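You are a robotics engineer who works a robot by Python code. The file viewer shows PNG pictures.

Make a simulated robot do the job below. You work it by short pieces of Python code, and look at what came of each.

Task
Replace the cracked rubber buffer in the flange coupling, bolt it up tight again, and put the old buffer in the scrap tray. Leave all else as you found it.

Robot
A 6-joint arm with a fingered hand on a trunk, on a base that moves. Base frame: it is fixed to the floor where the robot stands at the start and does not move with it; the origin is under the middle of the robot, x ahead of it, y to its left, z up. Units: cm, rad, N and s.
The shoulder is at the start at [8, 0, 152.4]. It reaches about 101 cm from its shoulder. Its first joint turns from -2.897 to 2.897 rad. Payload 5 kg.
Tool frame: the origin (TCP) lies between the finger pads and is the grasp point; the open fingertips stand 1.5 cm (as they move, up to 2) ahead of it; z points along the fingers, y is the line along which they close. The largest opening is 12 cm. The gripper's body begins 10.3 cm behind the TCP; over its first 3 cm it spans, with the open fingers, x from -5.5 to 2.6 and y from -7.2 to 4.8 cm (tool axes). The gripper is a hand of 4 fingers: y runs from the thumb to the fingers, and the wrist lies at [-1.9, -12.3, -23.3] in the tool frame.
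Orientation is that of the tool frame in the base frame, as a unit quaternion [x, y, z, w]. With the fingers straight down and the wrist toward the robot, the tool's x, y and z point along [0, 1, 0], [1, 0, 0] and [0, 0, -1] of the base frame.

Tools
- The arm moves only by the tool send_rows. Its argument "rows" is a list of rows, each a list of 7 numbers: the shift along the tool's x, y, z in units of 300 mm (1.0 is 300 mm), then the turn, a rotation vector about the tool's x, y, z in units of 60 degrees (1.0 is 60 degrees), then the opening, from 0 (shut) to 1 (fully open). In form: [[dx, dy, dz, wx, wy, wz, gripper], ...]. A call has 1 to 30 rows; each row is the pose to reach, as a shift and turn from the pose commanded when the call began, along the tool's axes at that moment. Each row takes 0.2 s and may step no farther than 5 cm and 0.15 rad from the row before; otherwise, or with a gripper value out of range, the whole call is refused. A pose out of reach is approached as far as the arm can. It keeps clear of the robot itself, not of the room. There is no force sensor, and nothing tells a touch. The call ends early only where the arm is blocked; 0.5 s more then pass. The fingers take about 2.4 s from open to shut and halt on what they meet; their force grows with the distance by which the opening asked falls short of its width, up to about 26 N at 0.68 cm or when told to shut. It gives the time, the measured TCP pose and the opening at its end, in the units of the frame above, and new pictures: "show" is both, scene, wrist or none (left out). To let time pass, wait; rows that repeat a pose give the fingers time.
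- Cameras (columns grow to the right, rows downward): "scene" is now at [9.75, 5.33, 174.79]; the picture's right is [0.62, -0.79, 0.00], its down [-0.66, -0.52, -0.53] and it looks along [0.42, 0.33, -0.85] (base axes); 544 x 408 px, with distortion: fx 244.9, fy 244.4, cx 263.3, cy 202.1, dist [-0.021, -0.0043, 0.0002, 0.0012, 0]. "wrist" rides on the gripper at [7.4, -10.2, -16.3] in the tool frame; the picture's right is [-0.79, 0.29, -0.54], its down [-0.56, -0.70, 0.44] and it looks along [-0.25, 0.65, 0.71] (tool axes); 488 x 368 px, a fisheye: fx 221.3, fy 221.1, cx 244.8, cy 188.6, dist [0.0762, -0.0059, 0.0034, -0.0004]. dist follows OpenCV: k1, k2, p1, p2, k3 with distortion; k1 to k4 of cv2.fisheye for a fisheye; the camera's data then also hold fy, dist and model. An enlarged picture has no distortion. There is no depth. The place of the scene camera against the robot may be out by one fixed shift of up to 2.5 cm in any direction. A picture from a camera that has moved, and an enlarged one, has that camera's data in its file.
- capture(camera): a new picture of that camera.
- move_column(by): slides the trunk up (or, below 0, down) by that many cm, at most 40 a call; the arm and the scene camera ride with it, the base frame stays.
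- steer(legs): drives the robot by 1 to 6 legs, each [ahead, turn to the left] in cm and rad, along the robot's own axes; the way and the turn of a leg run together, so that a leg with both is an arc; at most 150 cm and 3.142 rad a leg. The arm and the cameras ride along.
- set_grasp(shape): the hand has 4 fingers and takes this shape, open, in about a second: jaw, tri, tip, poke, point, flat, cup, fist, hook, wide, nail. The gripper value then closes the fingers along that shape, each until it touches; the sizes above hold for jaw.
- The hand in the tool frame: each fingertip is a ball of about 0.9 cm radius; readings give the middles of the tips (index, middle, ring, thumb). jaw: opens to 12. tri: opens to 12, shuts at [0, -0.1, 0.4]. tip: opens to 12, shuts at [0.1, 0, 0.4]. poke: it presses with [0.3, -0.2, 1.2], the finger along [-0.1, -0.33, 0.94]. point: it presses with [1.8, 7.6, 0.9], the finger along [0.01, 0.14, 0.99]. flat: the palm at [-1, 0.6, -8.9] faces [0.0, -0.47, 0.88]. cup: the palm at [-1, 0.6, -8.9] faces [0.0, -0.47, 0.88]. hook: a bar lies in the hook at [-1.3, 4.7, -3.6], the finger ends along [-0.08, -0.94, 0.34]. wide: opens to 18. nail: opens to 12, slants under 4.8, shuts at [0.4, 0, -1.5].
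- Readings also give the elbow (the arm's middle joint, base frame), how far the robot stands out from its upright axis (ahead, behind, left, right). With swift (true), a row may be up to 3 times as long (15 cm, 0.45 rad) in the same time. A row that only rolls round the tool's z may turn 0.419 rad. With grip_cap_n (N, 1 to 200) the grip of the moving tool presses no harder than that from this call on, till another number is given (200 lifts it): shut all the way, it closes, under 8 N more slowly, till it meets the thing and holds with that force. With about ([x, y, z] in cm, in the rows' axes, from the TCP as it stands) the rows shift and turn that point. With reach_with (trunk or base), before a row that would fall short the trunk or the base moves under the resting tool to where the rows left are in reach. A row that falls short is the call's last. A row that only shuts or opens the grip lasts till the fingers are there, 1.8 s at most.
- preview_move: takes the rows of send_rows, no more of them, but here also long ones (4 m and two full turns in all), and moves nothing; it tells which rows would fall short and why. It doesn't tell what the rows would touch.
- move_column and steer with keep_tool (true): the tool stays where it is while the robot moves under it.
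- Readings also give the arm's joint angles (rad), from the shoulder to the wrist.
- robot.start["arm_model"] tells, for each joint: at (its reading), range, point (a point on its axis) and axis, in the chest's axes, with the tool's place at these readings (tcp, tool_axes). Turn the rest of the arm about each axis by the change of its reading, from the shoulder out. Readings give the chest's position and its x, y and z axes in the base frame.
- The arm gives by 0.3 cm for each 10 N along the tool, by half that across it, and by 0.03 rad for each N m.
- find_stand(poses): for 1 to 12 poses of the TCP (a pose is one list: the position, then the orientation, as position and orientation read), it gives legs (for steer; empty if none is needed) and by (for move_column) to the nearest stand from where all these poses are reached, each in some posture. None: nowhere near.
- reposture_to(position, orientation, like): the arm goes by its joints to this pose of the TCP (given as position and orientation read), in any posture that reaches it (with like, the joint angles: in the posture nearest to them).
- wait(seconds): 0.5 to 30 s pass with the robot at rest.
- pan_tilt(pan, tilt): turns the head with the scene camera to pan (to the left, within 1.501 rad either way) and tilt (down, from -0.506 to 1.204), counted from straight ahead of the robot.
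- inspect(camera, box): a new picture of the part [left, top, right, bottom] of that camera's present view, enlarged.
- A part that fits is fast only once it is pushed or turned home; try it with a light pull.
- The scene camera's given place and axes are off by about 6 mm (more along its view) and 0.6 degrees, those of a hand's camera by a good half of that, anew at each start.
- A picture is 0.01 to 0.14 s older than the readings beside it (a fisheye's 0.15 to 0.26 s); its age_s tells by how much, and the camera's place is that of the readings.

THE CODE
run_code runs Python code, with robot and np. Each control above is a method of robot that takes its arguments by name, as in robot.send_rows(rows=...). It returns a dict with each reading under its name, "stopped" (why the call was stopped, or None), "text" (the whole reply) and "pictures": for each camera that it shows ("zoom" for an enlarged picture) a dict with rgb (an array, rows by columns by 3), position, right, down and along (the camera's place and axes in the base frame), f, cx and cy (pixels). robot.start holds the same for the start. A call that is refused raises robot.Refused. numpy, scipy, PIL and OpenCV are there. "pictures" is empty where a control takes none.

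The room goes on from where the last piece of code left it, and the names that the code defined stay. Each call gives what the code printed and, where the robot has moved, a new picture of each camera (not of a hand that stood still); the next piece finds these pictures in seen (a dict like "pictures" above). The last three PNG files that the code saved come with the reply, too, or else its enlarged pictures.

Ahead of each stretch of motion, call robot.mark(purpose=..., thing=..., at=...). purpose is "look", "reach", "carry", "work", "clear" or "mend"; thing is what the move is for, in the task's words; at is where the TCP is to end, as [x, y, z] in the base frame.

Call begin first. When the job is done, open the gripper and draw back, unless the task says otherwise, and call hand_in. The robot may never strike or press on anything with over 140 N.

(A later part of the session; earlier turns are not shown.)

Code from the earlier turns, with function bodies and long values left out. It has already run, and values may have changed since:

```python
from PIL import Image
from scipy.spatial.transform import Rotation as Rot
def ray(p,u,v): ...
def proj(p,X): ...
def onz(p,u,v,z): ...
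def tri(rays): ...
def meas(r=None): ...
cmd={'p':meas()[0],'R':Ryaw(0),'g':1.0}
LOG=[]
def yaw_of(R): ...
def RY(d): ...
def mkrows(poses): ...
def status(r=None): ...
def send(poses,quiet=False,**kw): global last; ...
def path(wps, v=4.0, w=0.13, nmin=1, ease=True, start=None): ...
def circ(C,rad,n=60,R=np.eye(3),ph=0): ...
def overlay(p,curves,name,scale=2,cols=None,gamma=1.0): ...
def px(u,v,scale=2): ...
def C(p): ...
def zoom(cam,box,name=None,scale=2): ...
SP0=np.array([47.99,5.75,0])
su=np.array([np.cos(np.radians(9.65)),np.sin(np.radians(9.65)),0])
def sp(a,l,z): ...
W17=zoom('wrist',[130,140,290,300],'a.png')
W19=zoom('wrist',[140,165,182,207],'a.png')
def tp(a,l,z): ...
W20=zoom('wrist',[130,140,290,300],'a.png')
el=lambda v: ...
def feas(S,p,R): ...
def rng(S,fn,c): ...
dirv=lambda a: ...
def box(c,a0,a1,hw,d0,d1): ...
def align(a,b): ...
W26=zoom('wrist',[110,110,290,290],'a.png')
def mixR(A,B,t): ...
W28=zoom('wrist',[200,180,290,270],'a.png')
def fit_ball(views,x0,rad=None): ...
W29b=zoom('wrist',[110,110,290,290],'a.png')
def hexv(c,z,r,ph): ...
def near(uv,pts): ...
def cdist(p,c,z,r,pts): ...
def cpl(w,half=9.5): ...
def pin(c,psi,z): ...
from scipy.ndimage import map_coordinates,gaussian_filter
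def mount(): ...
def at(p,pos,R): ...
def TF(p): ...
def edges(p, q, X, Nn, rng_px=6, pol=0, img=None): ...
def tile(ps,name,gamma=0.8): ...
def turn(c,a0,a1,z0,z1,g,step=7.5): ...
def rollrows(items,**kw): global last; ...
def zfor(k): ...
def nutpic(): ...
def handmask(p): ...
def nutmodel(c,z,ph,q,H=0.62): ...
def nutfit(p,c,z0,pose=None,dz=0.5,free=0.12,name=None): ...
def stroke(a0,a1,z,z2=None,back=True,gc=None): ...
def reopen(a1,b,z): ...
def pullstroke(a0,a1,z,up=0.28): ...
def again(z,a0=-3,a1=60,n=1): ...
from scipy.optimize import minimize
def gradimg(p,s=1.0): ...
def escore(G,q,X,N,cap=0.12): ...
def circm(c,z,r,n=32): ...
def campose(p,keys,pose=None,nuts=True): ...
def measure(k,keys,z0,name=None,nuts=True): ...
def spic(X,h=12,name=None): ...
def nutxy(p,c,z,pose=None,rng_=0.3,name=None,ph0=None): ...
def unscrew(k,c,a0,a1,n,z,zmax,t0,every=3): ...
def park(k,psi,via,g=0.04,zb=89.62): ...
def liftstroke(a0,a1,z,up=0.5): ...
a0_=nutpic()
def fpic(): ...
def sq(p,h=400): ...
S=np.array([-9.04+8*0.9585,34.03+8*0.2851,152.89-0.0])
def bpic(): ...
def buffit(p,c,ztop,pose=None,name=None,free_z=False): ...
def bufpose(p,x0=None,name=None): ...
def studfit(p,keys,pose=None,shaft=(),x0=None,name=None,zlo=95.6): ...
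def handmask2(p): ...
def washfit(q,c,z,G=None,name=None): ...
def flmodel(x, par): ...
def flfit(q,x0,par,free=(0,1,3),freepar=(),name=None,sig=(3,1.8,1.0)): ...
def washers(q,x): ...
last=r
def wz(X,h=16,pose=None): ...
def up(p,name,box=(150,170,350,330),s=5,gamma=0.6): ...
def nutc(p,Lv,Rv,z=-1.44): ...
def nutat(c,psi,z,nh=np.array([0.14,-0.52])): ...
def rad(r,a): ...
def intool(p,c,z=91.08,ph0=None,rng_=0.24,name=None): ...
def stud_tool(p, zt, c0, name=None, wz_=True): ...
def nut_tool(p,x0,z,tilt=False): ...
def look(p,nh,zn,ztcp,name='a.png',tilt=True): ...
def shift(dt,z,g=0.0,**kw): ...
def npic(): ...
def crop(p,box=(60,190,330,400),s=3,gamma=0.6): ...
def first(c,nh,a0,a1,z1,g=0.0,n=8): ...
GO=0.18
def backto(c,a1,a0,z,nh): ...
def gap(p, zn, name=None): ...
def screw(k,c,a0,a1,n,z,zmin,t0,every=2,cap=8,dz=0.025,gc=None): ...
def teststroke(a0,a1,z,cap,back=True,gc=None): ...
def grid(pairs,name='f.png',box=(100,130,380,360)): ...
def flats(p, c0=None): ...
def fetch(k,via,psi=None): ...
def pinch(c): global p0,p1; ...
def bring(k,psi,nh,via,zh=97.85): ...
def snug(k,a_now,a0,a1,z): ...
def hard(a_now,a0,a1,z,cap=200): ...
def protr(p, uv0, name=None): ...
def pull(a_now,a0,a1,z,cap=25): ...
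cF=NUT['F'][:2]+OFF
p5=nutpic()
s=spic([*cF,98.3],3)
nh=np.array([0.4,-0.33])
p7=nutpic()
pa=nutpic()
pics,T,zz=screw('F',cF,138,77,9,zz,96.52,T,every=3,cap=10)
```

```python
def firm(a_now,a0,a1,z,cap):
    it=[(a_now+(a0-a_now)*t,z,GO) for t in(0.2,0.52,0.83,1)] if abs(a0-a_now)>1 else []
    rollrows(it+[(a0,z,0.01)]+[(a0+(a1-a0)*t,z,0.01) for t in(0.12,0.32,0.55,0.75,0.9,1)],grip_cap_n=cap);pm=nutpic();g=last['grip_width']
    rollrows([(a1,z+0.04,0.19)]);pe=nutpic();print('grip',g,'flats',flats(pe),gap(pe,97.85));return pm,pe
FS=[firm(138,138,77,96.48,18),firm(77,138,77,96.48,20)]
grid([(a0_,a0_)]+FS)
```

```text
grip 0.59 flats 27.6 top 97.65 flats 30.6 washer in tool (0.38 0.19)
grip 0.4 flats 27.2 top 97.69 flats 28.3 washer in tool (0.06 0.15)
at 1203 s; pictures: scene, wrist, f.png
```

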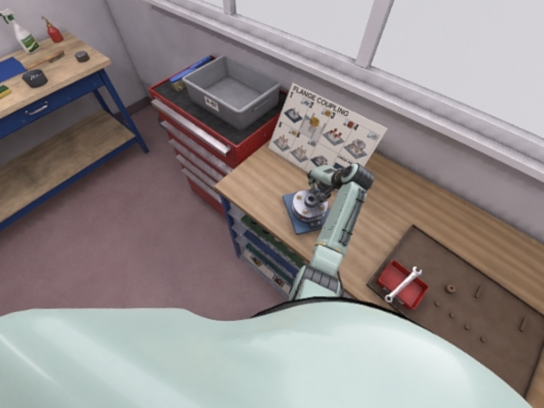

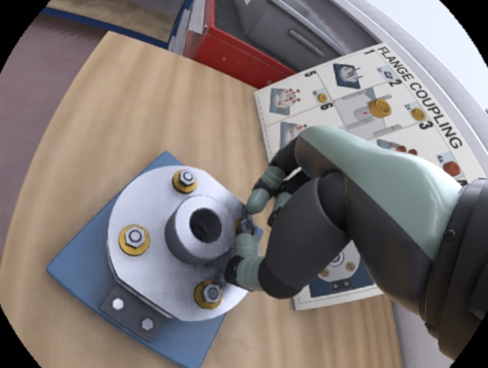

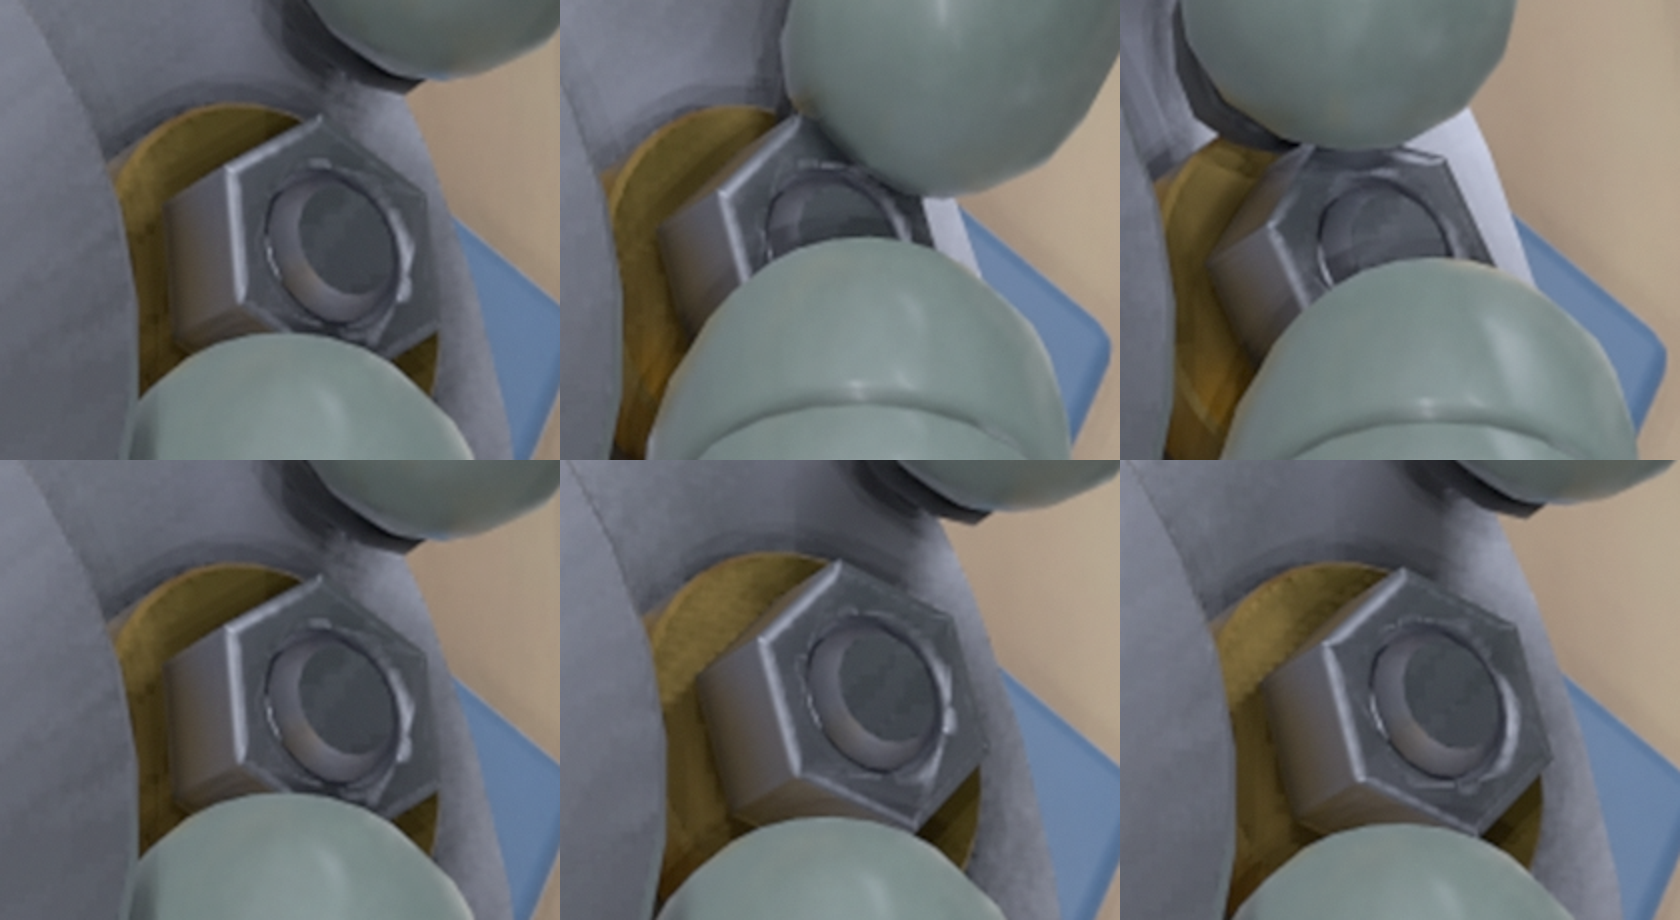

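```python
def ring(p,uv0):
    q=dict(p);q['position']=np.array(p['position'],float);c0=onz(q,*uv0,97.85)[:2]
    g=gaussian_filter(np.log(p['rgb'].astype(float).mean(2)+12),0.9);L=g-gaussian_filter(g,2.5)
    def f(x):
        uv=proj(q,circ([*x[:2],97.85],x[2],90));return np.tanh(map_coordinates(L,[uv[:,1],uv[:,0]],order=1)/0.08).sum()
    x=min((np.r_[c0+[a,b],r] for a in np.arange(-.12,.121,.015) for b in np.arange(-.12,.121,.015) for r in(0.39,0.405)),key=f)
    x=minimize(f,x,method='Nelder-Mead',options=dict(initial_simplex=x+np.r_[np.zeros((1,3)),0.008*np.eye(3)],xatol=3e-4,fatol=1e-5)).x
    v=q['position'][:2]-x[:2];k=np.linalg.norm(v)/(q['position'][2]-97.9);v/=np.linalg.norm(v);s=np.array([-v[1],v[0]])
    a=np.linspace(-.55,.55,441);A,B=np.meshgrid(a,a);W=np.c_[x[:2]-np.outer(A.ravel(),v)+np.outer(B.ravel(),s),np.full(A.size,97.85)];uv=proj(q,W)
    im=np.stack([map_coordinates(p['rgb'][...,c].astype(float),[uv[:,1],uv[:,0]],order=3).reshape(A.shape) for c in range(3)],-1)
    return im,x[2],k
L_=[('orig',a0_,(268,252)),('1423',FS[0][1],(258,246)),('1483',FS[1][1],(259,251))]
ims=[ring(p,uv) for n,p,uv in L_];print([(round(r,3),round(k,2)) for _,r,k in ims])
def norm(a):
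    lo,hi=np.percentile(a,[0.5,99]);return np.clip((a-lo)/(hi-lo)*255,0,255).astype(np.uint8)
Image.fromarray(np.hstack([norm(a) for a,_,_ in ims])).save('r.png')
import matplotlib;matplotlib.use('Agg')
```

```text
[(np.float64(0.402), np.float64(0.84)), (np.float64(0.404), np.float64(0.83)), (np.float64(0.398), np.float64(0.83))]
Traceback (most recent call last):
  File "code184", line 17, in <module>
    import matplotlib;matplotlib.use('Agg')
    ^^^^^^^^^^^^^^^^^
ModuleNotFoundError: No module named 'matplotlib'
at 1203 s; pictures: r.png
```

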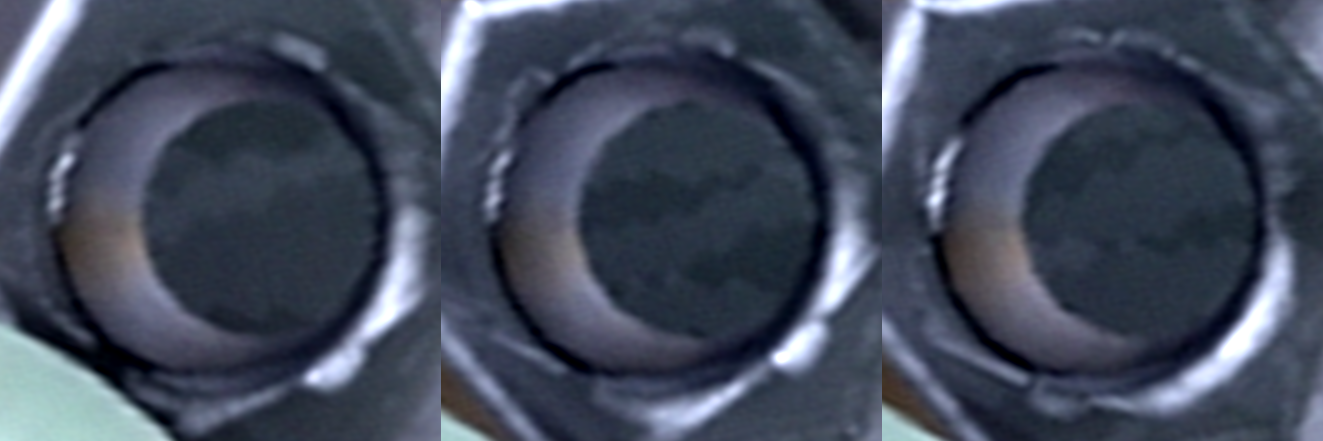

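```python
pr=pull(77,138,110,96.45);grid([FS[1],pr])
```

```text
grip 0.59 [0.58, 1.14, -1.37] [0.09, -1.61, -1.74] flats 13.6 top 97.94 flats 21.7 washer in tool (0.47 -0.07)
at 1208 s; pictures: scene, wrist, f.png
```

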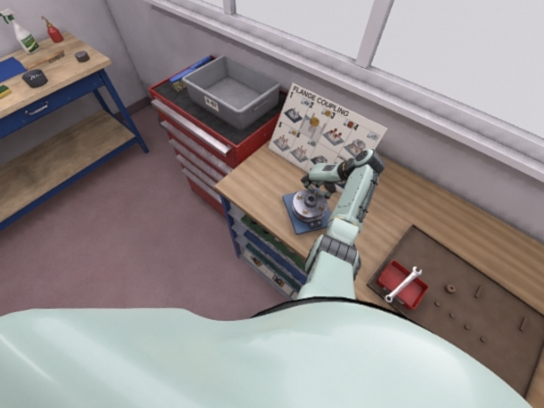

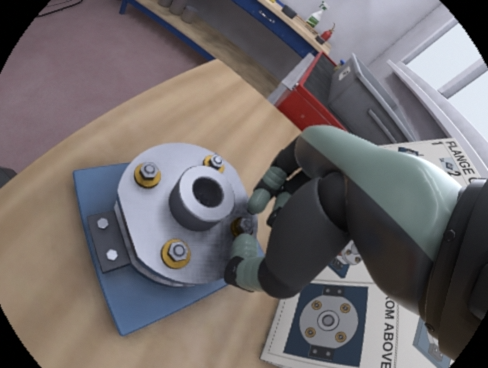

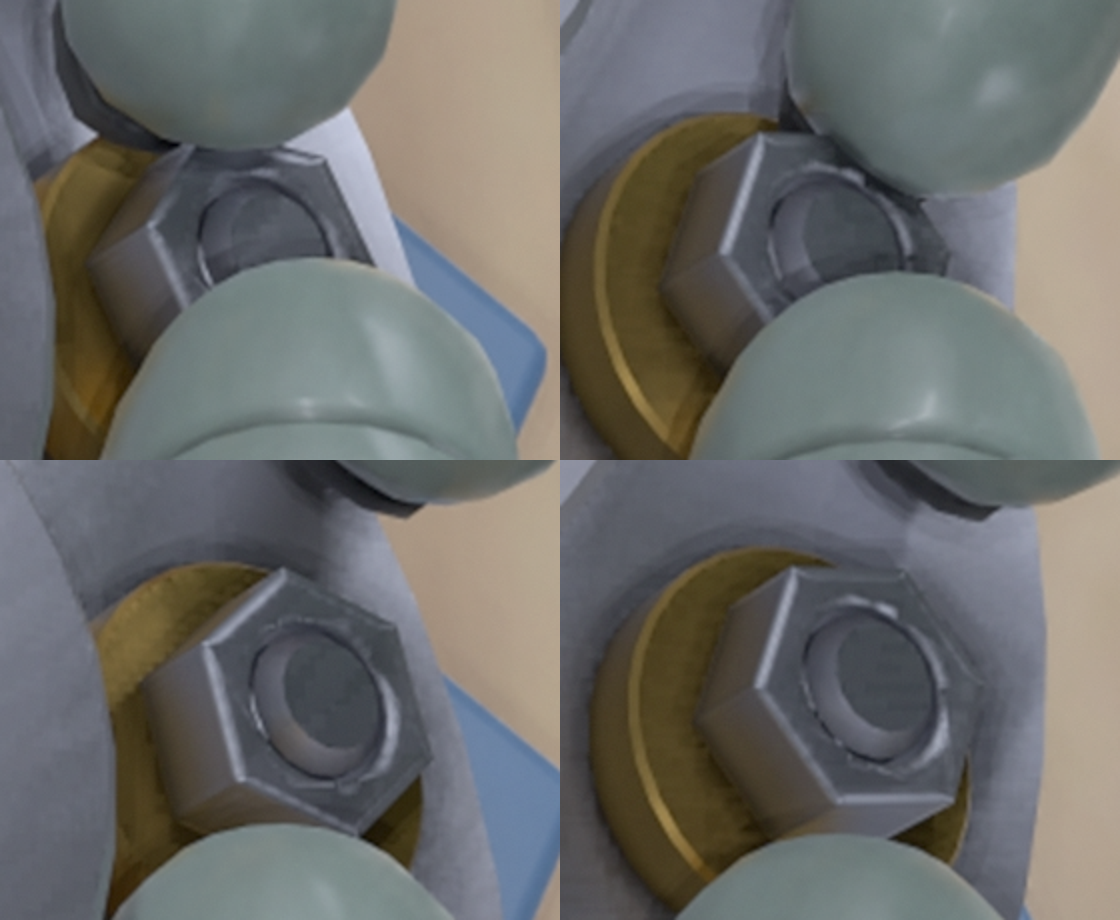

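```python
s=spic([48.5,31.8,94.6],42,'s.png');qs=C(s)
overlay(qs,[circ([39.47,31.76,94.8],0.72),np.array([[39.47,31.76,94.7],[57,31.88,94.7]]),np.array([tp(a*4.85,l*6.35,94.2) for a,l in((1,1),(1,-1),(-1,-1),(-1,1),(1,1))]),np.array([[47.47,31.81,94.7]])],'s.png')
print([(z,rng(S,lambda y:(np.array([47.1,31.8,z]),RY(y)),0)) for z in(93.6,95,97,99)],[(z,rng(S,lambda y:(np.array([57.2,8.2,z]),RY(y)),-30)) for z in(90,94,98)],[(z,rng(S,lambda y:(np.array([52,20,z]),RY(y)),-30)) for z in(96,98)])
print(last["joints allow a turn about the tool's z of"],last['joint angles'],[j['range'] for j in robot.start['arm_model']['joints']] if isinstance(robot.start['arm_model'],dict) and 'joints' in robot.start['arm_model'] else '')
Image.fromarray(np.hstack([sq(W26,488),sq(W28,488),sq(W29b,488),sq(W20,488)])).save('a.png')
```

```text
[(93.6, (-108, 106)), (95, (-102, 100)), (97, (-98, 94)), (99, (-92, 88))] [(90, (-110, 40)), (94, (-120, 52)), (98, (-130, 60))] [(96, (-130, 120)), (98, (-120, 130))]
[3.316, -0.524] [-0.176, 0.595, 0.0, 1.042, 0.641, -1.553, -1.431]
at 1208 s; pictures: s.png, a.png
```

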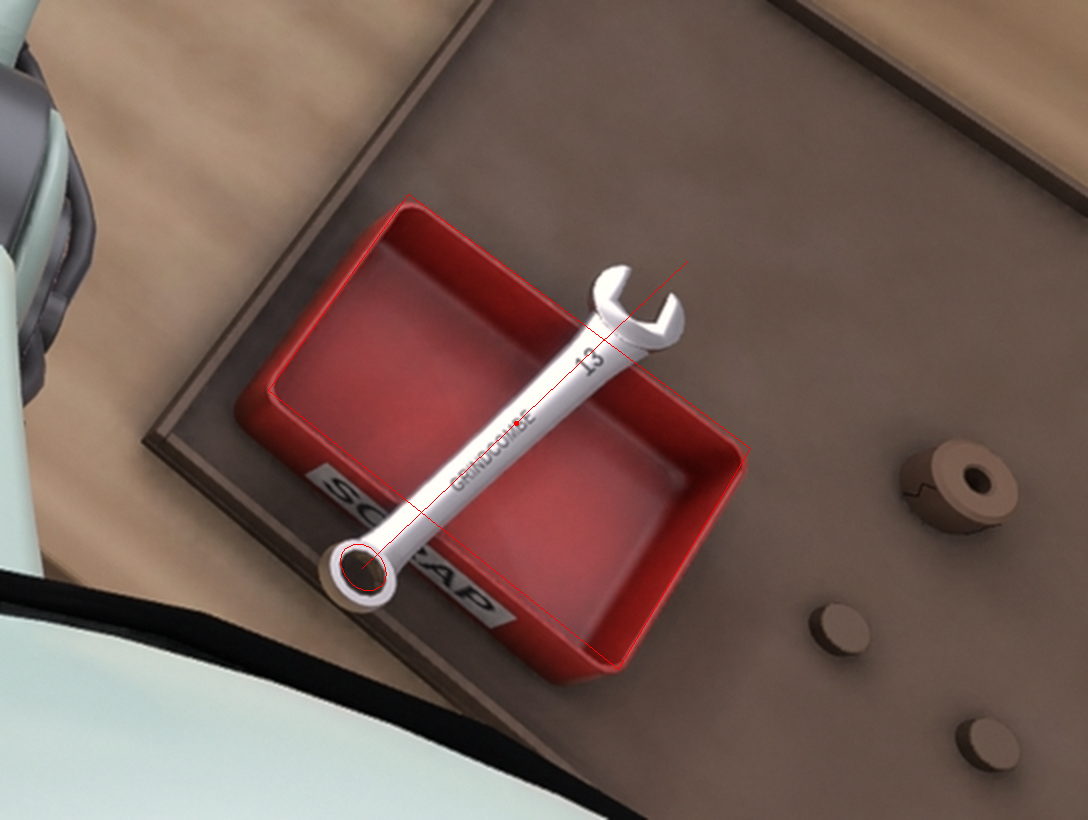

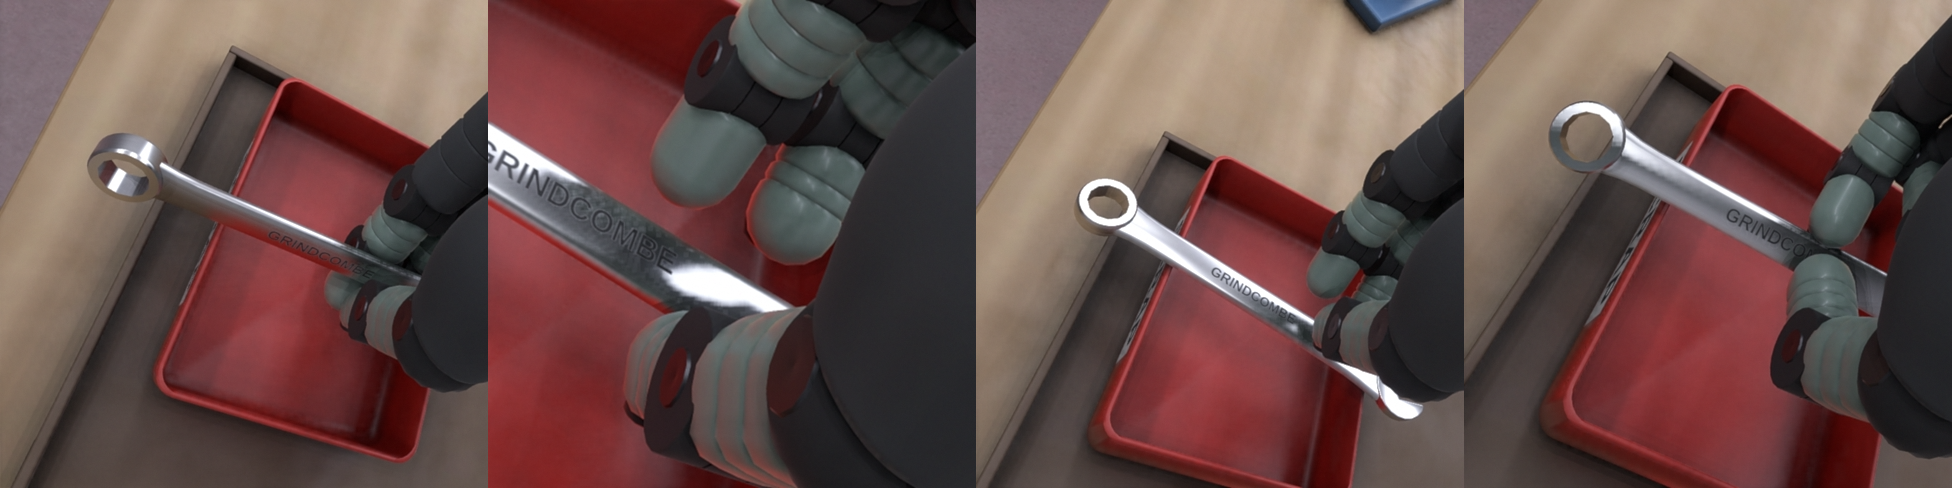

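```python
cS=np.array([47.47,31.75]);SH=np.array([0.42,-0.2]);ys=-89.6
wp=[((*cmd['p'][:2],99.6),108,0.2),((47.5,68,100.8),92,0.22),((49,54,100.5),20,0.25),((48.2,39,98.3),-60,0.25),(nutat(cS+[0,0.8],-86,96.4,SH),-86,0.25),(nutat(cS,ys,95.0,SH),ys,0.25)]
P=path(wp,v=3.0,w=0.135);print(len(P),min(feas(S,p,R) for p,R,g in P))
def prevlong(P):
    r=robot.preview_move(rows=mkrows(P));print(r['text'])
tS=sp(9.9,0.8,0)[:2];print(tS)
sub=P[::3]+[P[-1]]+[(nutat(cS,ys,93.4,SH),RY(ys),0.25),(nutat(cS,ys,96.5,SH),RY(ys),0.),(nutat([52,20],-85,97.5,SH),RY(-85),0.),(nutat(tS,-80.35,95,SH),RY(-80.35),0.),(nutat(tS,-80.35,89.9,SH),RY(-80.35),0.)]
prevlong(sub)
```

```text
29 0.11312389640350817
Traceback (most recent call last):
  File "code187", line 6, in <module>
    tS=sp(9.9,0.8,0)[:2];print(tS)
       ~~^^^^^^^^^^^
  File "code14", line 12, in sp
    def sp(a,l,z): return SP0+a*su+l*sv+[0,0,z]
                          ~~~~~~~~^~~~~
ValueError: operands could not be broadcast together with shapes (3,) (2,)
at 1208 s; pictures: none, as the robot has not moved
```

```python
print(SP0,su)
def sp(a,l,z): return SP0+a*su+l*np.array([-su[1],su[0],0])+[0,0,z]
tS=sp(9.9,0.8,0)[:2];print(tS)
sub=P[::3]+[P[-1]]+[(nutat(cS,ys,93.4,SH),RY(ys),0.25),(nutat(cS,ys,96.5,SH),RY(ys),0.),(nutat([52,20],-85,97.5,SH),RY(-85),0.),(nutat(tS,-80.35,95,SH),RY(-80.35),0.),(nutat(tS,-80.35,89.9,SH),RY(-80.35),0.)]
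prevlong(sub)
```

```text
[47.99  5.75  0.  ] [0.986 0.168 0.   ]
[57.616  8.198]
would fall short: row 10, 11, 12, 13, 14, 15, 16 (row 10: joint 5 at its end (1 is at the shoulder); short by 2.8 cm and 2.915 rad; another posture of the arm reaches the last pose; with reach_with the robot looks for a place from which the rows are in reach)
fingertips at the last pose, as now bent (base frame): [[57.7, 5.8, 91.4], [55.8, 8.2, 95.5], [53.5, 8.2, 96.5], [56.8, 10.1, 91.6]]
at 1208 s; pictures: scene, wrist
```

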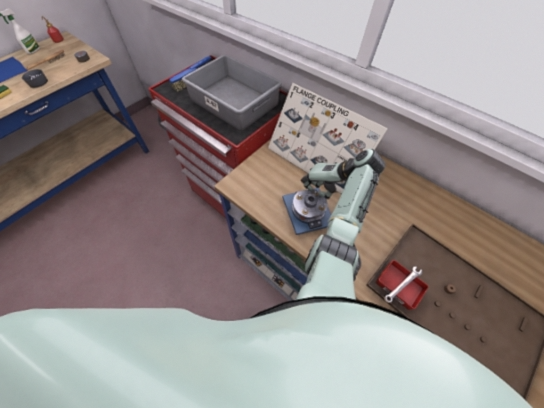

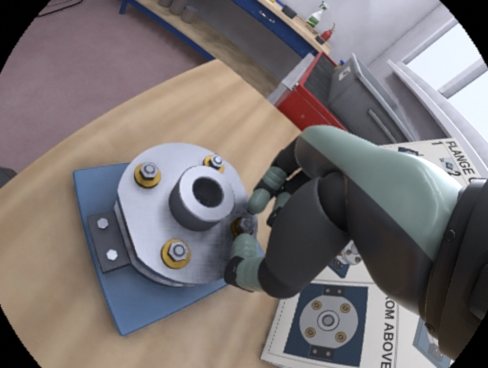

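```python
def mkrows(poses):
    rows=[];w0=np.zeros(3)
    for p,R,g in poses:
        d=cmd['R'].T@(np.array(p)-cmd['p'])/30
        w=Rot.from_matrix(cmd['R'].T@R).as_rotvec();n=np.linalg.norm(w)
        if n>1:
            alt=w*(n-2*np.pi)/n
            if np.linalg.norm(alt-w0)<np.linalg.norm(w-w0): w=alt
        w0=w;rows.append([float(x) for x in (*d,*(w/(np.pi/3)),min(1,max(0,g)))])
    return rows
prevlong(sub)
```

```text
every row is in reach
fingertips at the last pose, as now bent (base frame): [[57.7, 5.8, 91.4], [55.8, 8.2, 95.5], [53.5, 8.2, 96.5], [56.8, 10.1, 91.6]]
at 1208 s; pictures: scene, wrist
```

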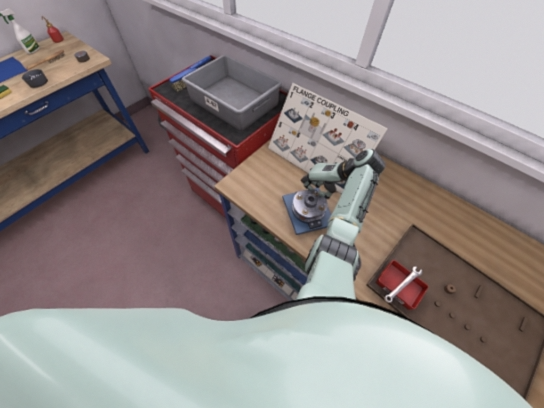

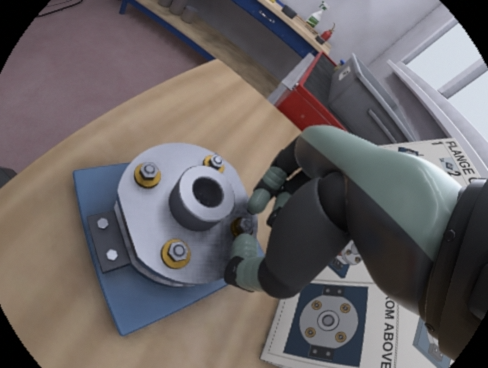

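```python
robot.mark(purpose='reach',thing='spanner',at=[float(v) for v in nutat(cS,ys,93.5,SH)])
send(P)
w=zoom('wrist',[160,150,330,320],'w.png');qw=at(w,cmd['p'],cmd['R'])
overlay(qw,[np.array([[39.47,31.7+d,94.6],[55,31.81+d,94.6]]) for d in(-0.65,0,0.65)]+[np.array([[*cS,94.8]]),np.array([tp(a*4.85,l*6.35,94.2) for a,l in((1,1),(1,-1),(-1,-1),(-1,1),(1,1))])],'w.png')
s=spic([47.5,31.8,95],22,'s.png')
c=spic([41.8,72,96],16,'c.png')
```

```text
t 1214.2 pos [46.9  31.51 95.  ] yaw -90.00 z-axis [-0.006  0.002 -1.   ] err [-0.151 -0.037  0.   ] grip 2.91 stopped None
at 1214 s; pictures: scene, wrist, w.png, s.png, c.png
```

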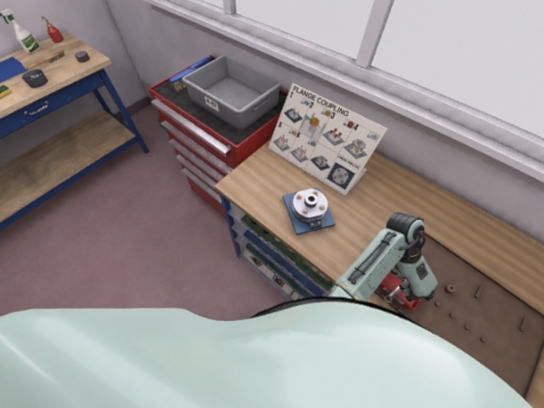

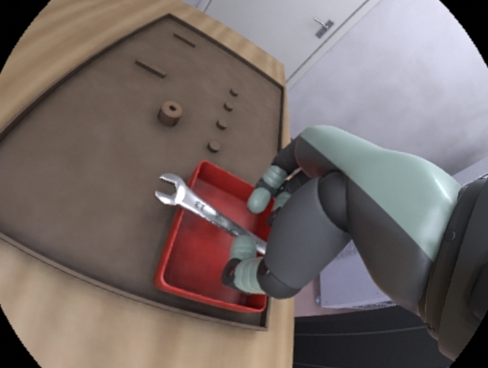

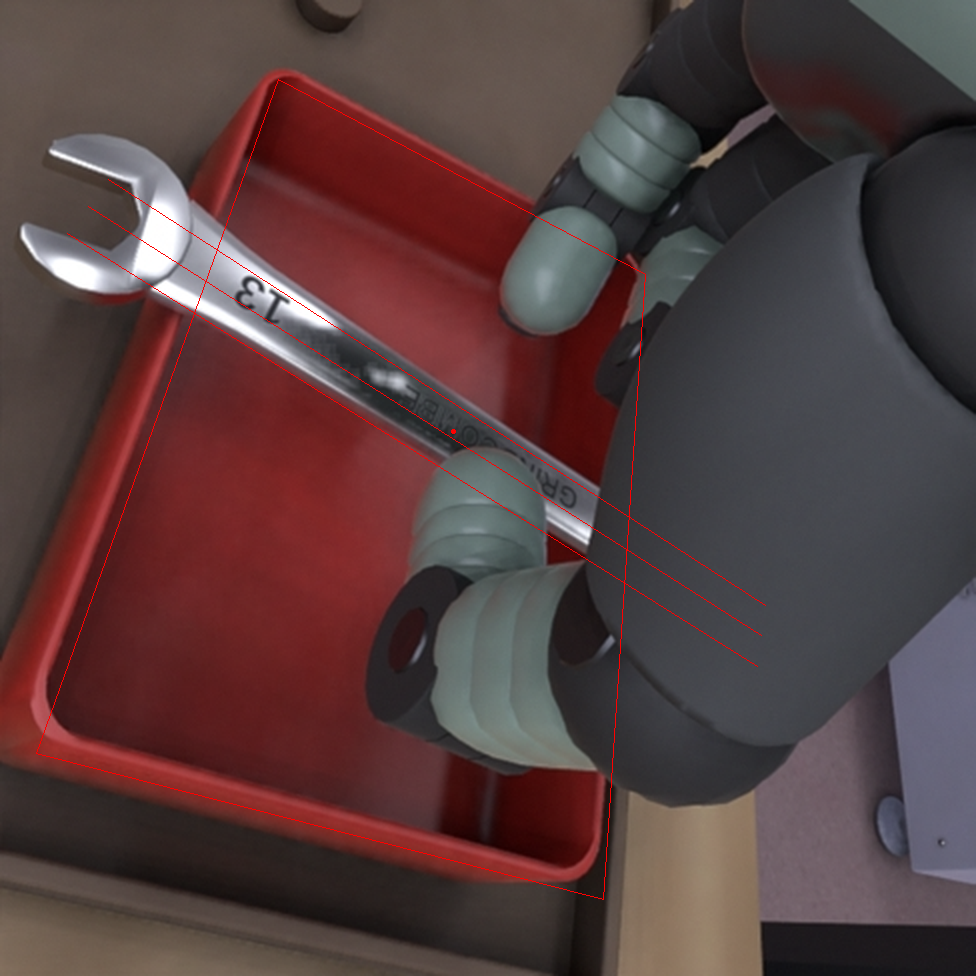

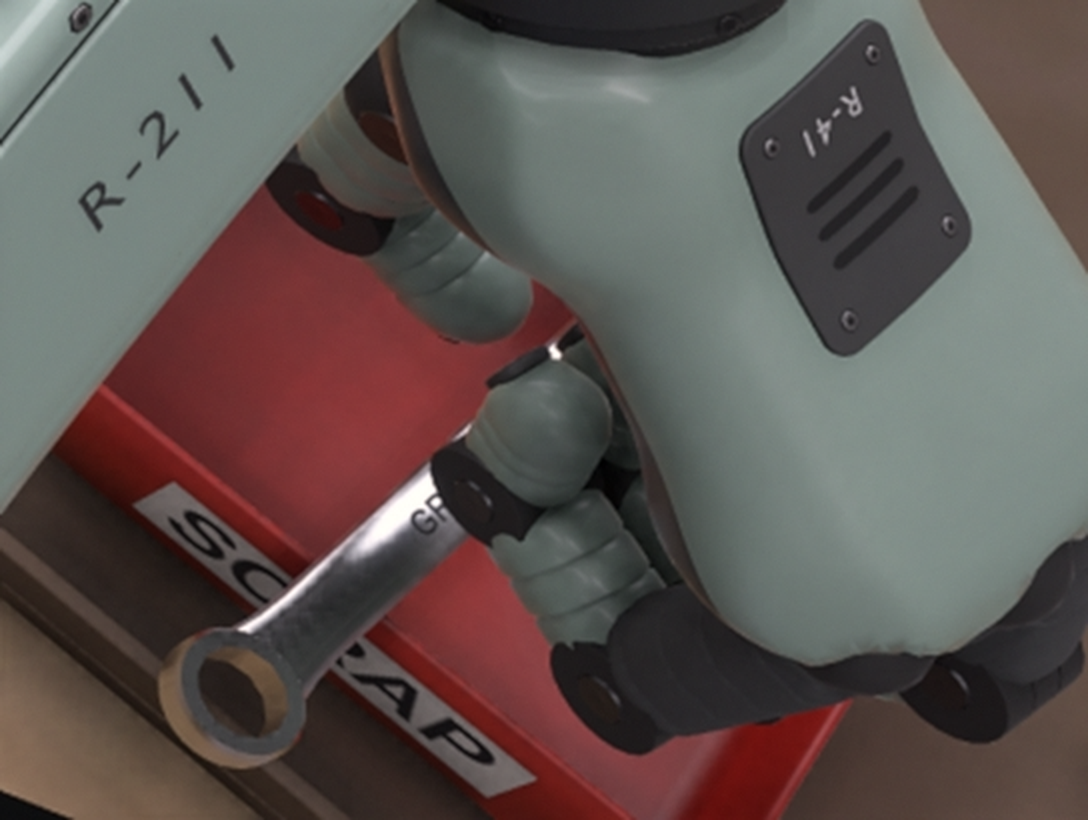

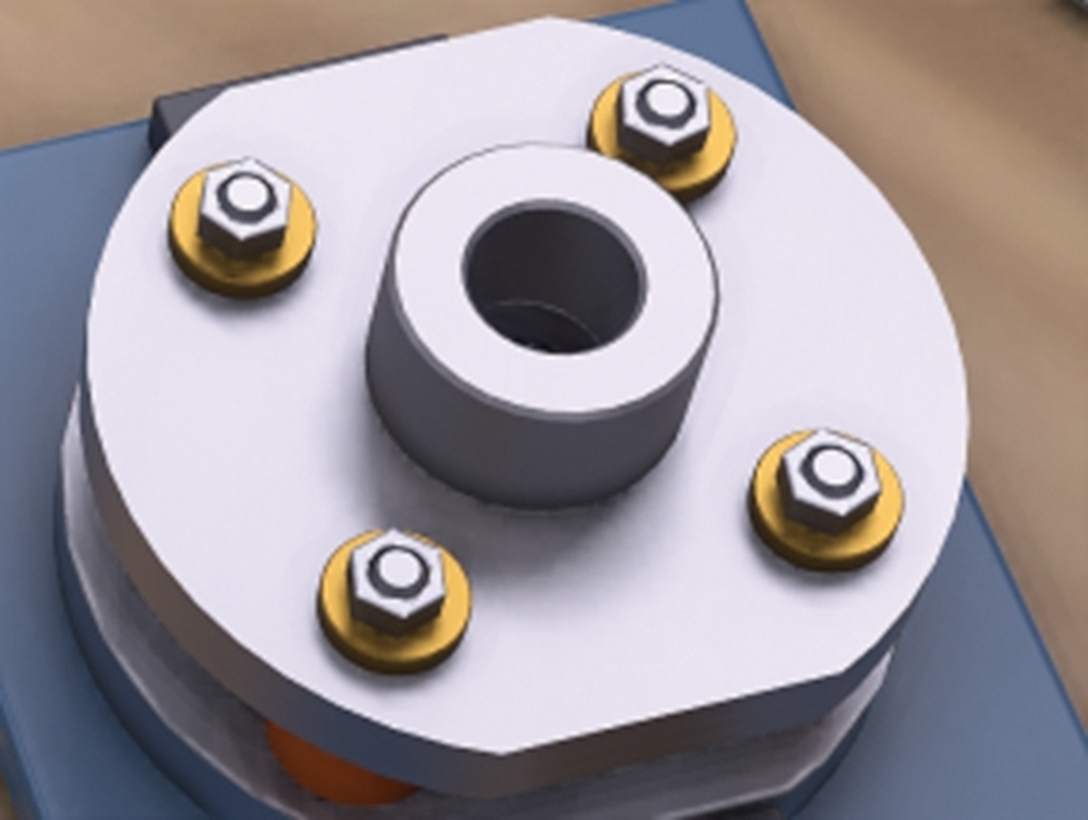

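```python
qa=C(W29b)
for n,a_,b_ in(('G',(241,272),(568,495)),('E',(318,318),(412,395))): print(n,tri([ray(qa,*a_),ray(qw,*px(*b_))]))
qb=C(W28)
for n,a_,b_ in(('M',(138,229),(451,421)),('E',(180,262),(412,395))): print(n,tri([ray(qb,*a_),ray(qw,*px(*b_))]))
for u,v in((400,358),(375,420),(480,412),(440,455)): print(onz(qw,*px(u,v),94.55))
print(W20['position'],W19['position'],W17['position'],[ (L['time_s'],L['position'],L['grip_width'],L['shape']) for L in LOG if 30<L['time_s']<62])
```

```text
G (array([44.449, 31.471, 94.559]), [0.22, 0.22])
E (array([48.261, 31.566, 94.636]), [0.2, 0.2])
M (array([47.426, 31.724, 94.86 ]), [0.21, 0.21])
E (array([48.353, 31.676, 94.827]), [0.17, 0.17])
[48.9   30.879 94.55 ]
[48.865 32.271 94.55 ]
[46.992 30.9   94.55 ]
[47.452 32.158 94.55 ]
[ 41.82  21.69 111.34] [ 52.8   -2.95 109.14] [ 53.51  -2.2  106.29] [(31.8, [47.97, 32.79, 93.42], 2.74, 'nail'), (33.3, [49.65, 32.65, 96.76], 6.31, 'nail'), (37.1, [49.44, 32.67, 94.62], 2.4, 'tri'), (38.2, [49.53, 32.52, 94.37], 1.01, 'tri'), (41.3, [38.25, 55.94, 103.99], 0.0, 'tri'), (44.1, [49.51, 30.59, 93.63], 0.0, 'tri'), (46.0, [49.5, 30.52, 93.16], 1.85, 'tri'), (47.5, [49.23, 31.99, 95.16], 2.14, 'tri'), (48.8, [49.19, 31.75, 95.0], 0.99, 'tri'), (50.1, [49.13, 31.61, 97.29], 0.02, 'tri'), (52.9, [40.04, 60.09, 103.8], 3.13, 'tri')]
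at 1214 s; pictures: none, as the robot has not moved
```

```python
cS=np.array([47.5,31.58])
send([(nutat(cS,ys,z,SH),RY(ys),0.23) for z in(94.5,93.9,93.5,93.4)],quiet=True)
def spz(): return zoom('wrist',[150,160,290,280])
S0=spz();send([(cmd['p'],cmd['R'],0.0)],grip_cap_n=14);S1=spz();print(last['fingertips'])
tile([S0,S1],'f.png')
```

```text
t 1216.8 pos [46.83 31.39 93.4 ] yaw -89.77 z-axis [-0.004 -0.002 -1.   ] err [-0.251  0.013  0.   ] grip 0.62 stopped None
[[0.56, 0.97, -1.39], [-1.15, -0.49, -5.77], [-3.31, -0.84, -6.82], [0.36, -1.69, -1.68]]
at 1217 s; pictures: scene, wrist, f.png
```

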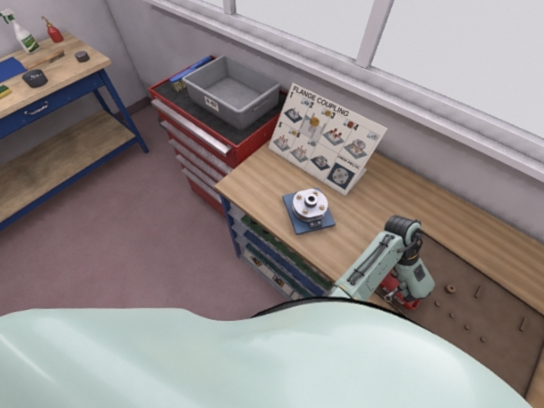

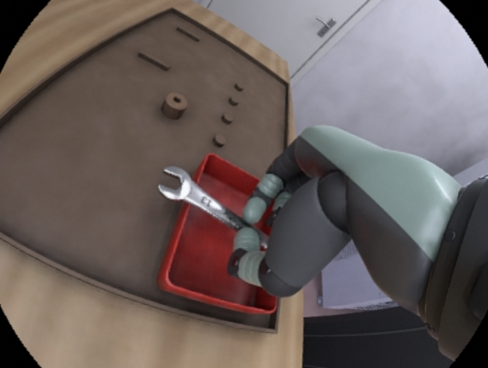

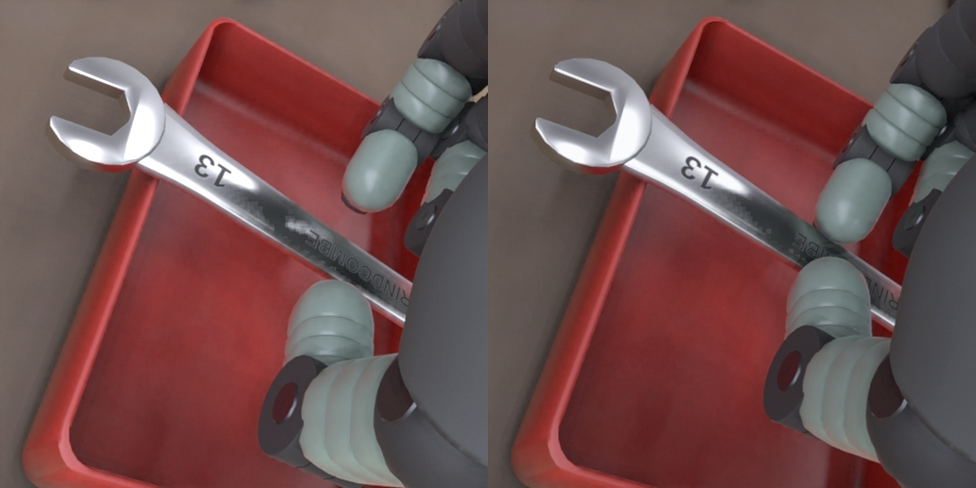

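```python
robot.mark(purpose='carry',thing='spanner',at=[float(v) for v in nutat(tS,-80.35,89.8,SH)])
x0=cmd['p'][:2]
send([(np.r_[x0,z],cmd['R'],0.0) for z in(93.8,94.5,95.2,95.7)]);S2=spz();print(last['fingertips'])
s=spic([47.5,31.8,96],40)
tile([S1,S2,sq(s,488)],'f.png')
```

```text
t 1218.1 pos [46.97 31.47 95.73] yaw -89.66 z-axis [-0.006 -0.    -1.   ] err [-0.111  0.093  0.03 ] grip 0.38 stopped None
[[0.44, 0.91, -1.42], [-1.12, -0.4, -6.39], [-3.29, -0.59, -7.31], [0.31, -1.8, -1.68]]
at 1218 s; pictures: scene, wrist, f.png
```

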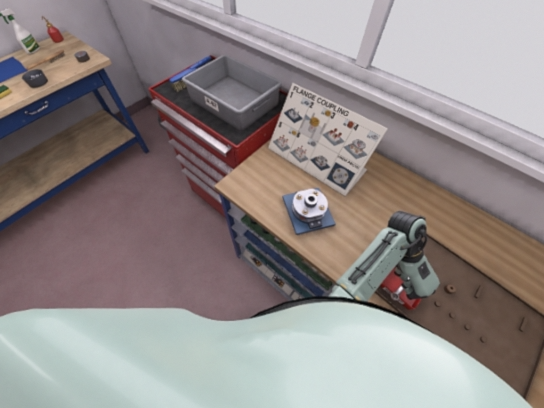

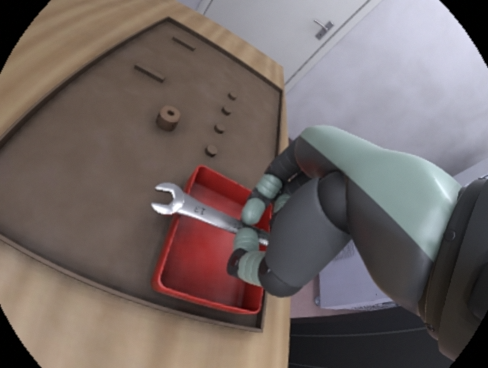

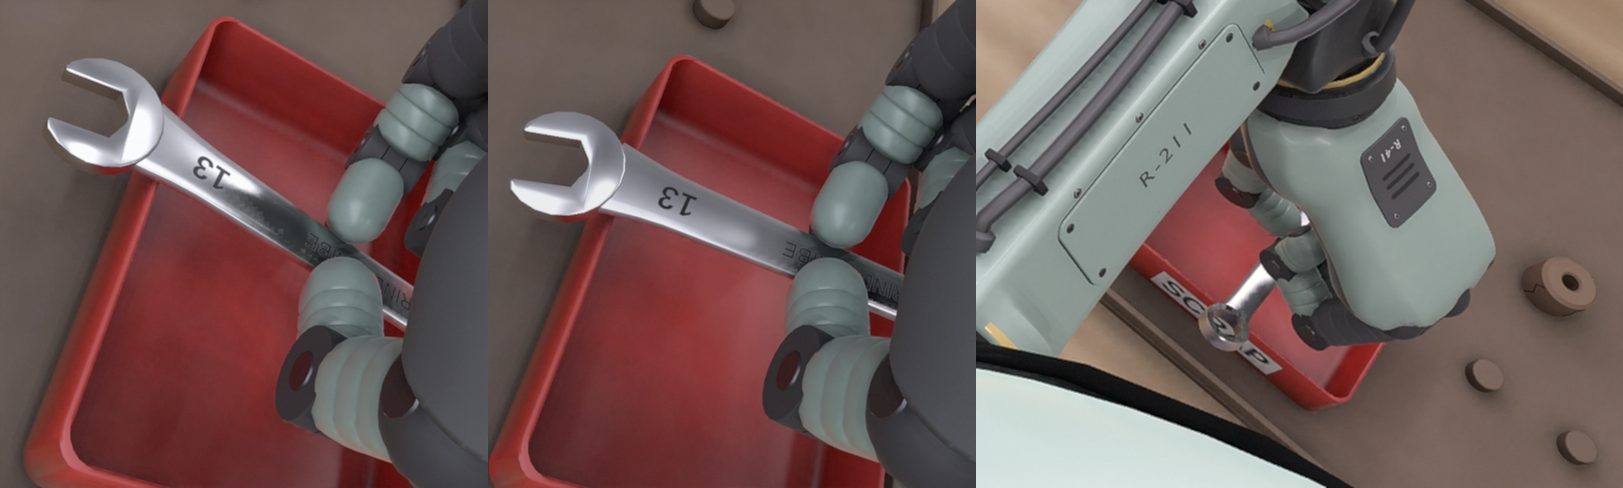

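```python
q1=at(S1,np.r_[x0,93.4],cmd['R']);q2=at(S2,cmd['p'],cmd['R'])
pin0=np.r_[x0,93.4]+cmd['R']@[0.45,-0.35,-1.1];pin1=pin0+[0,0,2.3]
for n,a_,b_ in(('throat',(130,110),(103,160)),('13',(210,173),(190,200)),('E',(313,242),(303,250))):
    A=onz(q1,*a_,94.75);d=np.linalg.norm(A-pin0);o,r=ray(q2,*b_)
    bq=r@(o-pin1);cq=(o-pin1)@(o-pin1)-d*d;D=bq*bq-cq
    print(n,A,round(d,2),[o+r*(-bq+sg*np.sqrt(max(D,0))) for sg in(-1,1)],'pinch',pin1)
qs=C(s);o,r=ray(qs,249*410/488,326*410/488);d=np.linalg.norm(np.array([39.47,31.6,94.8])-pin0);bq=r@(o-pin1);cq=(o-pin1)@(o-pin1)-d*d;D=bq*bq-cq;print('ring',d,[o+r*(-bq+sg*np.sqrt(max(D,0))) for sg in(-1,1)])
```

```text
throat [54.236 31.514 94.75 ] 6.71 [array([54.082, 33.155, 97.142]), array([54.042, 32.001, 95.191])] pinch [47.529 31.73  96.8  ]
13 [51.742 31.758 94.75 ] 4.22 [array([51.658, 32.035, 95.912]), array([51.658, 32.035, 95.912])] pinch [47.529 31.73  96.8  ]
E [48.451 31.776 94.75 ] 0.96 [array([48.454, 31.854, 96.59 ]), array([48.343, 31.665, 96.301])] pinch [47.529 31.73  96.8  ]
ring 8.065585048309858 [array([39.628, 31.444, 98.398]), array([44.316, 30.215, 89.559])]
at 1218 s; pictures: none, as the robot has not moved
```

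```python
yt=-80.35
P=path([((*x0,97.3),ys,0),(nutat([47.8,26],-88,97.8,SH),-88,0),(nutat([49.3,16],-84,97,SH),-84,0),(nutat(tS+[-1,0.5],yt,94.5,SH),yt,0),(nutat(tS,yt,93.2,SH),yt,0)],v=2.4)
print(min(feas(S,p,R) for p,R,g in P))
send(P);S3=spz();print(last['fingertips'])
s=spic([56,9,93],40)
tile([S2,S3,sq(s,488)],'f.png')
```

```text
0.08184062544566006
t 1221.6 pos [56.86  7.95 93.33] yaw -80.71 z-axis [-0.006  0.002 -1.   ] err [-0.375  0.019  0.13 ] grip 0.15 stopped None
[[0.49, 0.93, -1.32], [-1.14, -0.2, -6.86], [-3.46, -0.47, -7.84], [0.24, -1.59, -1.65]]
at 1222 s; pictures: scene, wrist, f.png
```

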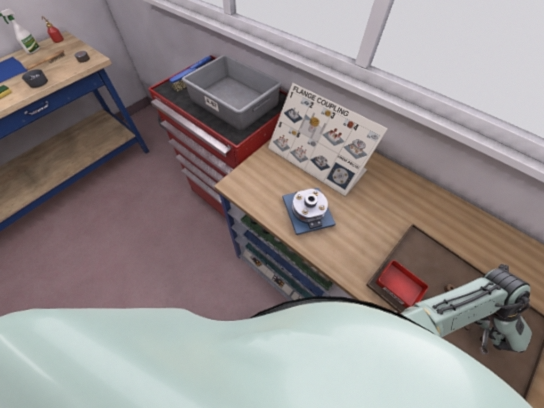

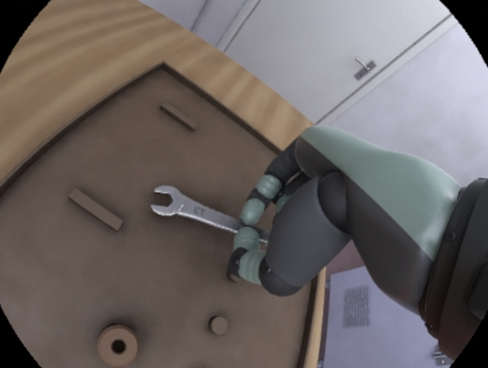

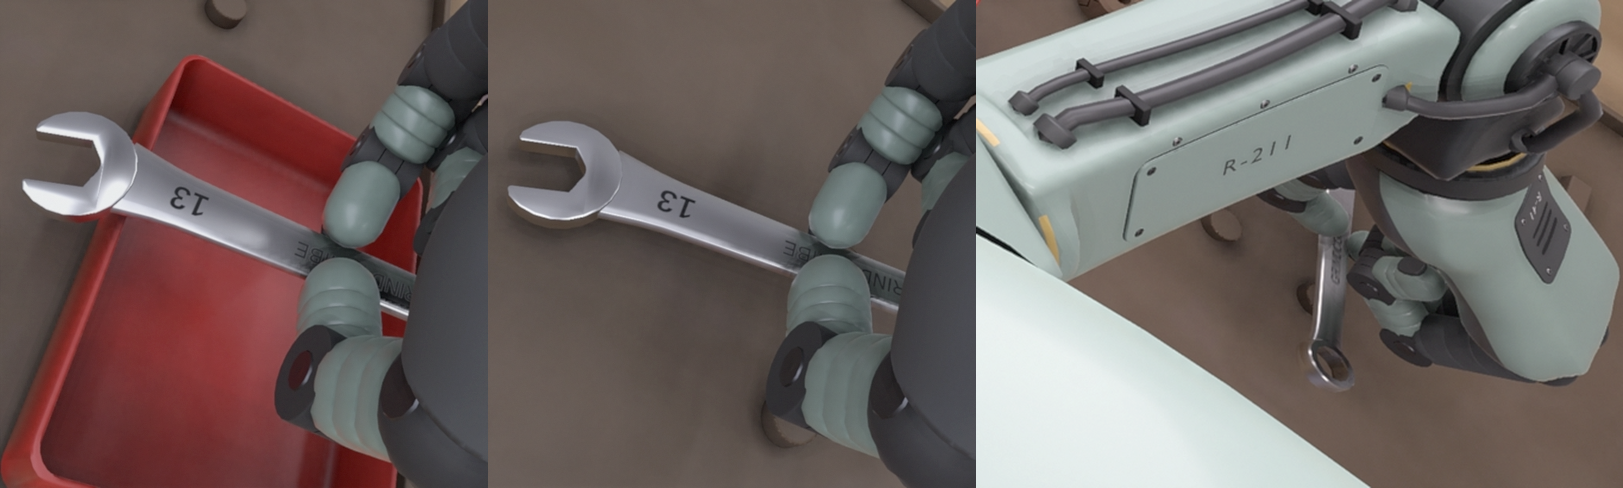

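```python
t2=tS+[0.3,0.05]
send([(nutat(t2,yt,z,SH),RY(yt),0.0) for z in(92.4,91.6,90.9,90.4,90.1,89.95)]);S4=spz();print(last['fingertips'])
robot.mark(purpose='clear',thing='spanner',at=[float(v) for v in nutat(t2,yt,94,SH)])
send([(cmd['p'],cmd['R'],0.26)]);S5=spz()
tile([S3,S4,S5],'f.png')
```

```text
t 1223.3 pos [57.4   7.86 90.24] yaw -80.60 z-axis [-0.002 -0.002 -1.   ] err [-0.135 -0.121  0.29 ] grip 0.43 stopped None
[[0.51, 0.95, -1.37], [-1.12, -0.38, -6.42], [-3.33, -0.74, -7.32], [0.35, -1.57, -1.8]]
t 1225.0 pos [57.29  7.86 89.9 ] yaw -80.71 z-axis [-0.006 -0.    -1.   ] err [-0.245 -0.121 -0.05 ] grip 3.6 stopped None
at 1225 s; pictures: scene, wrist, f.png
```

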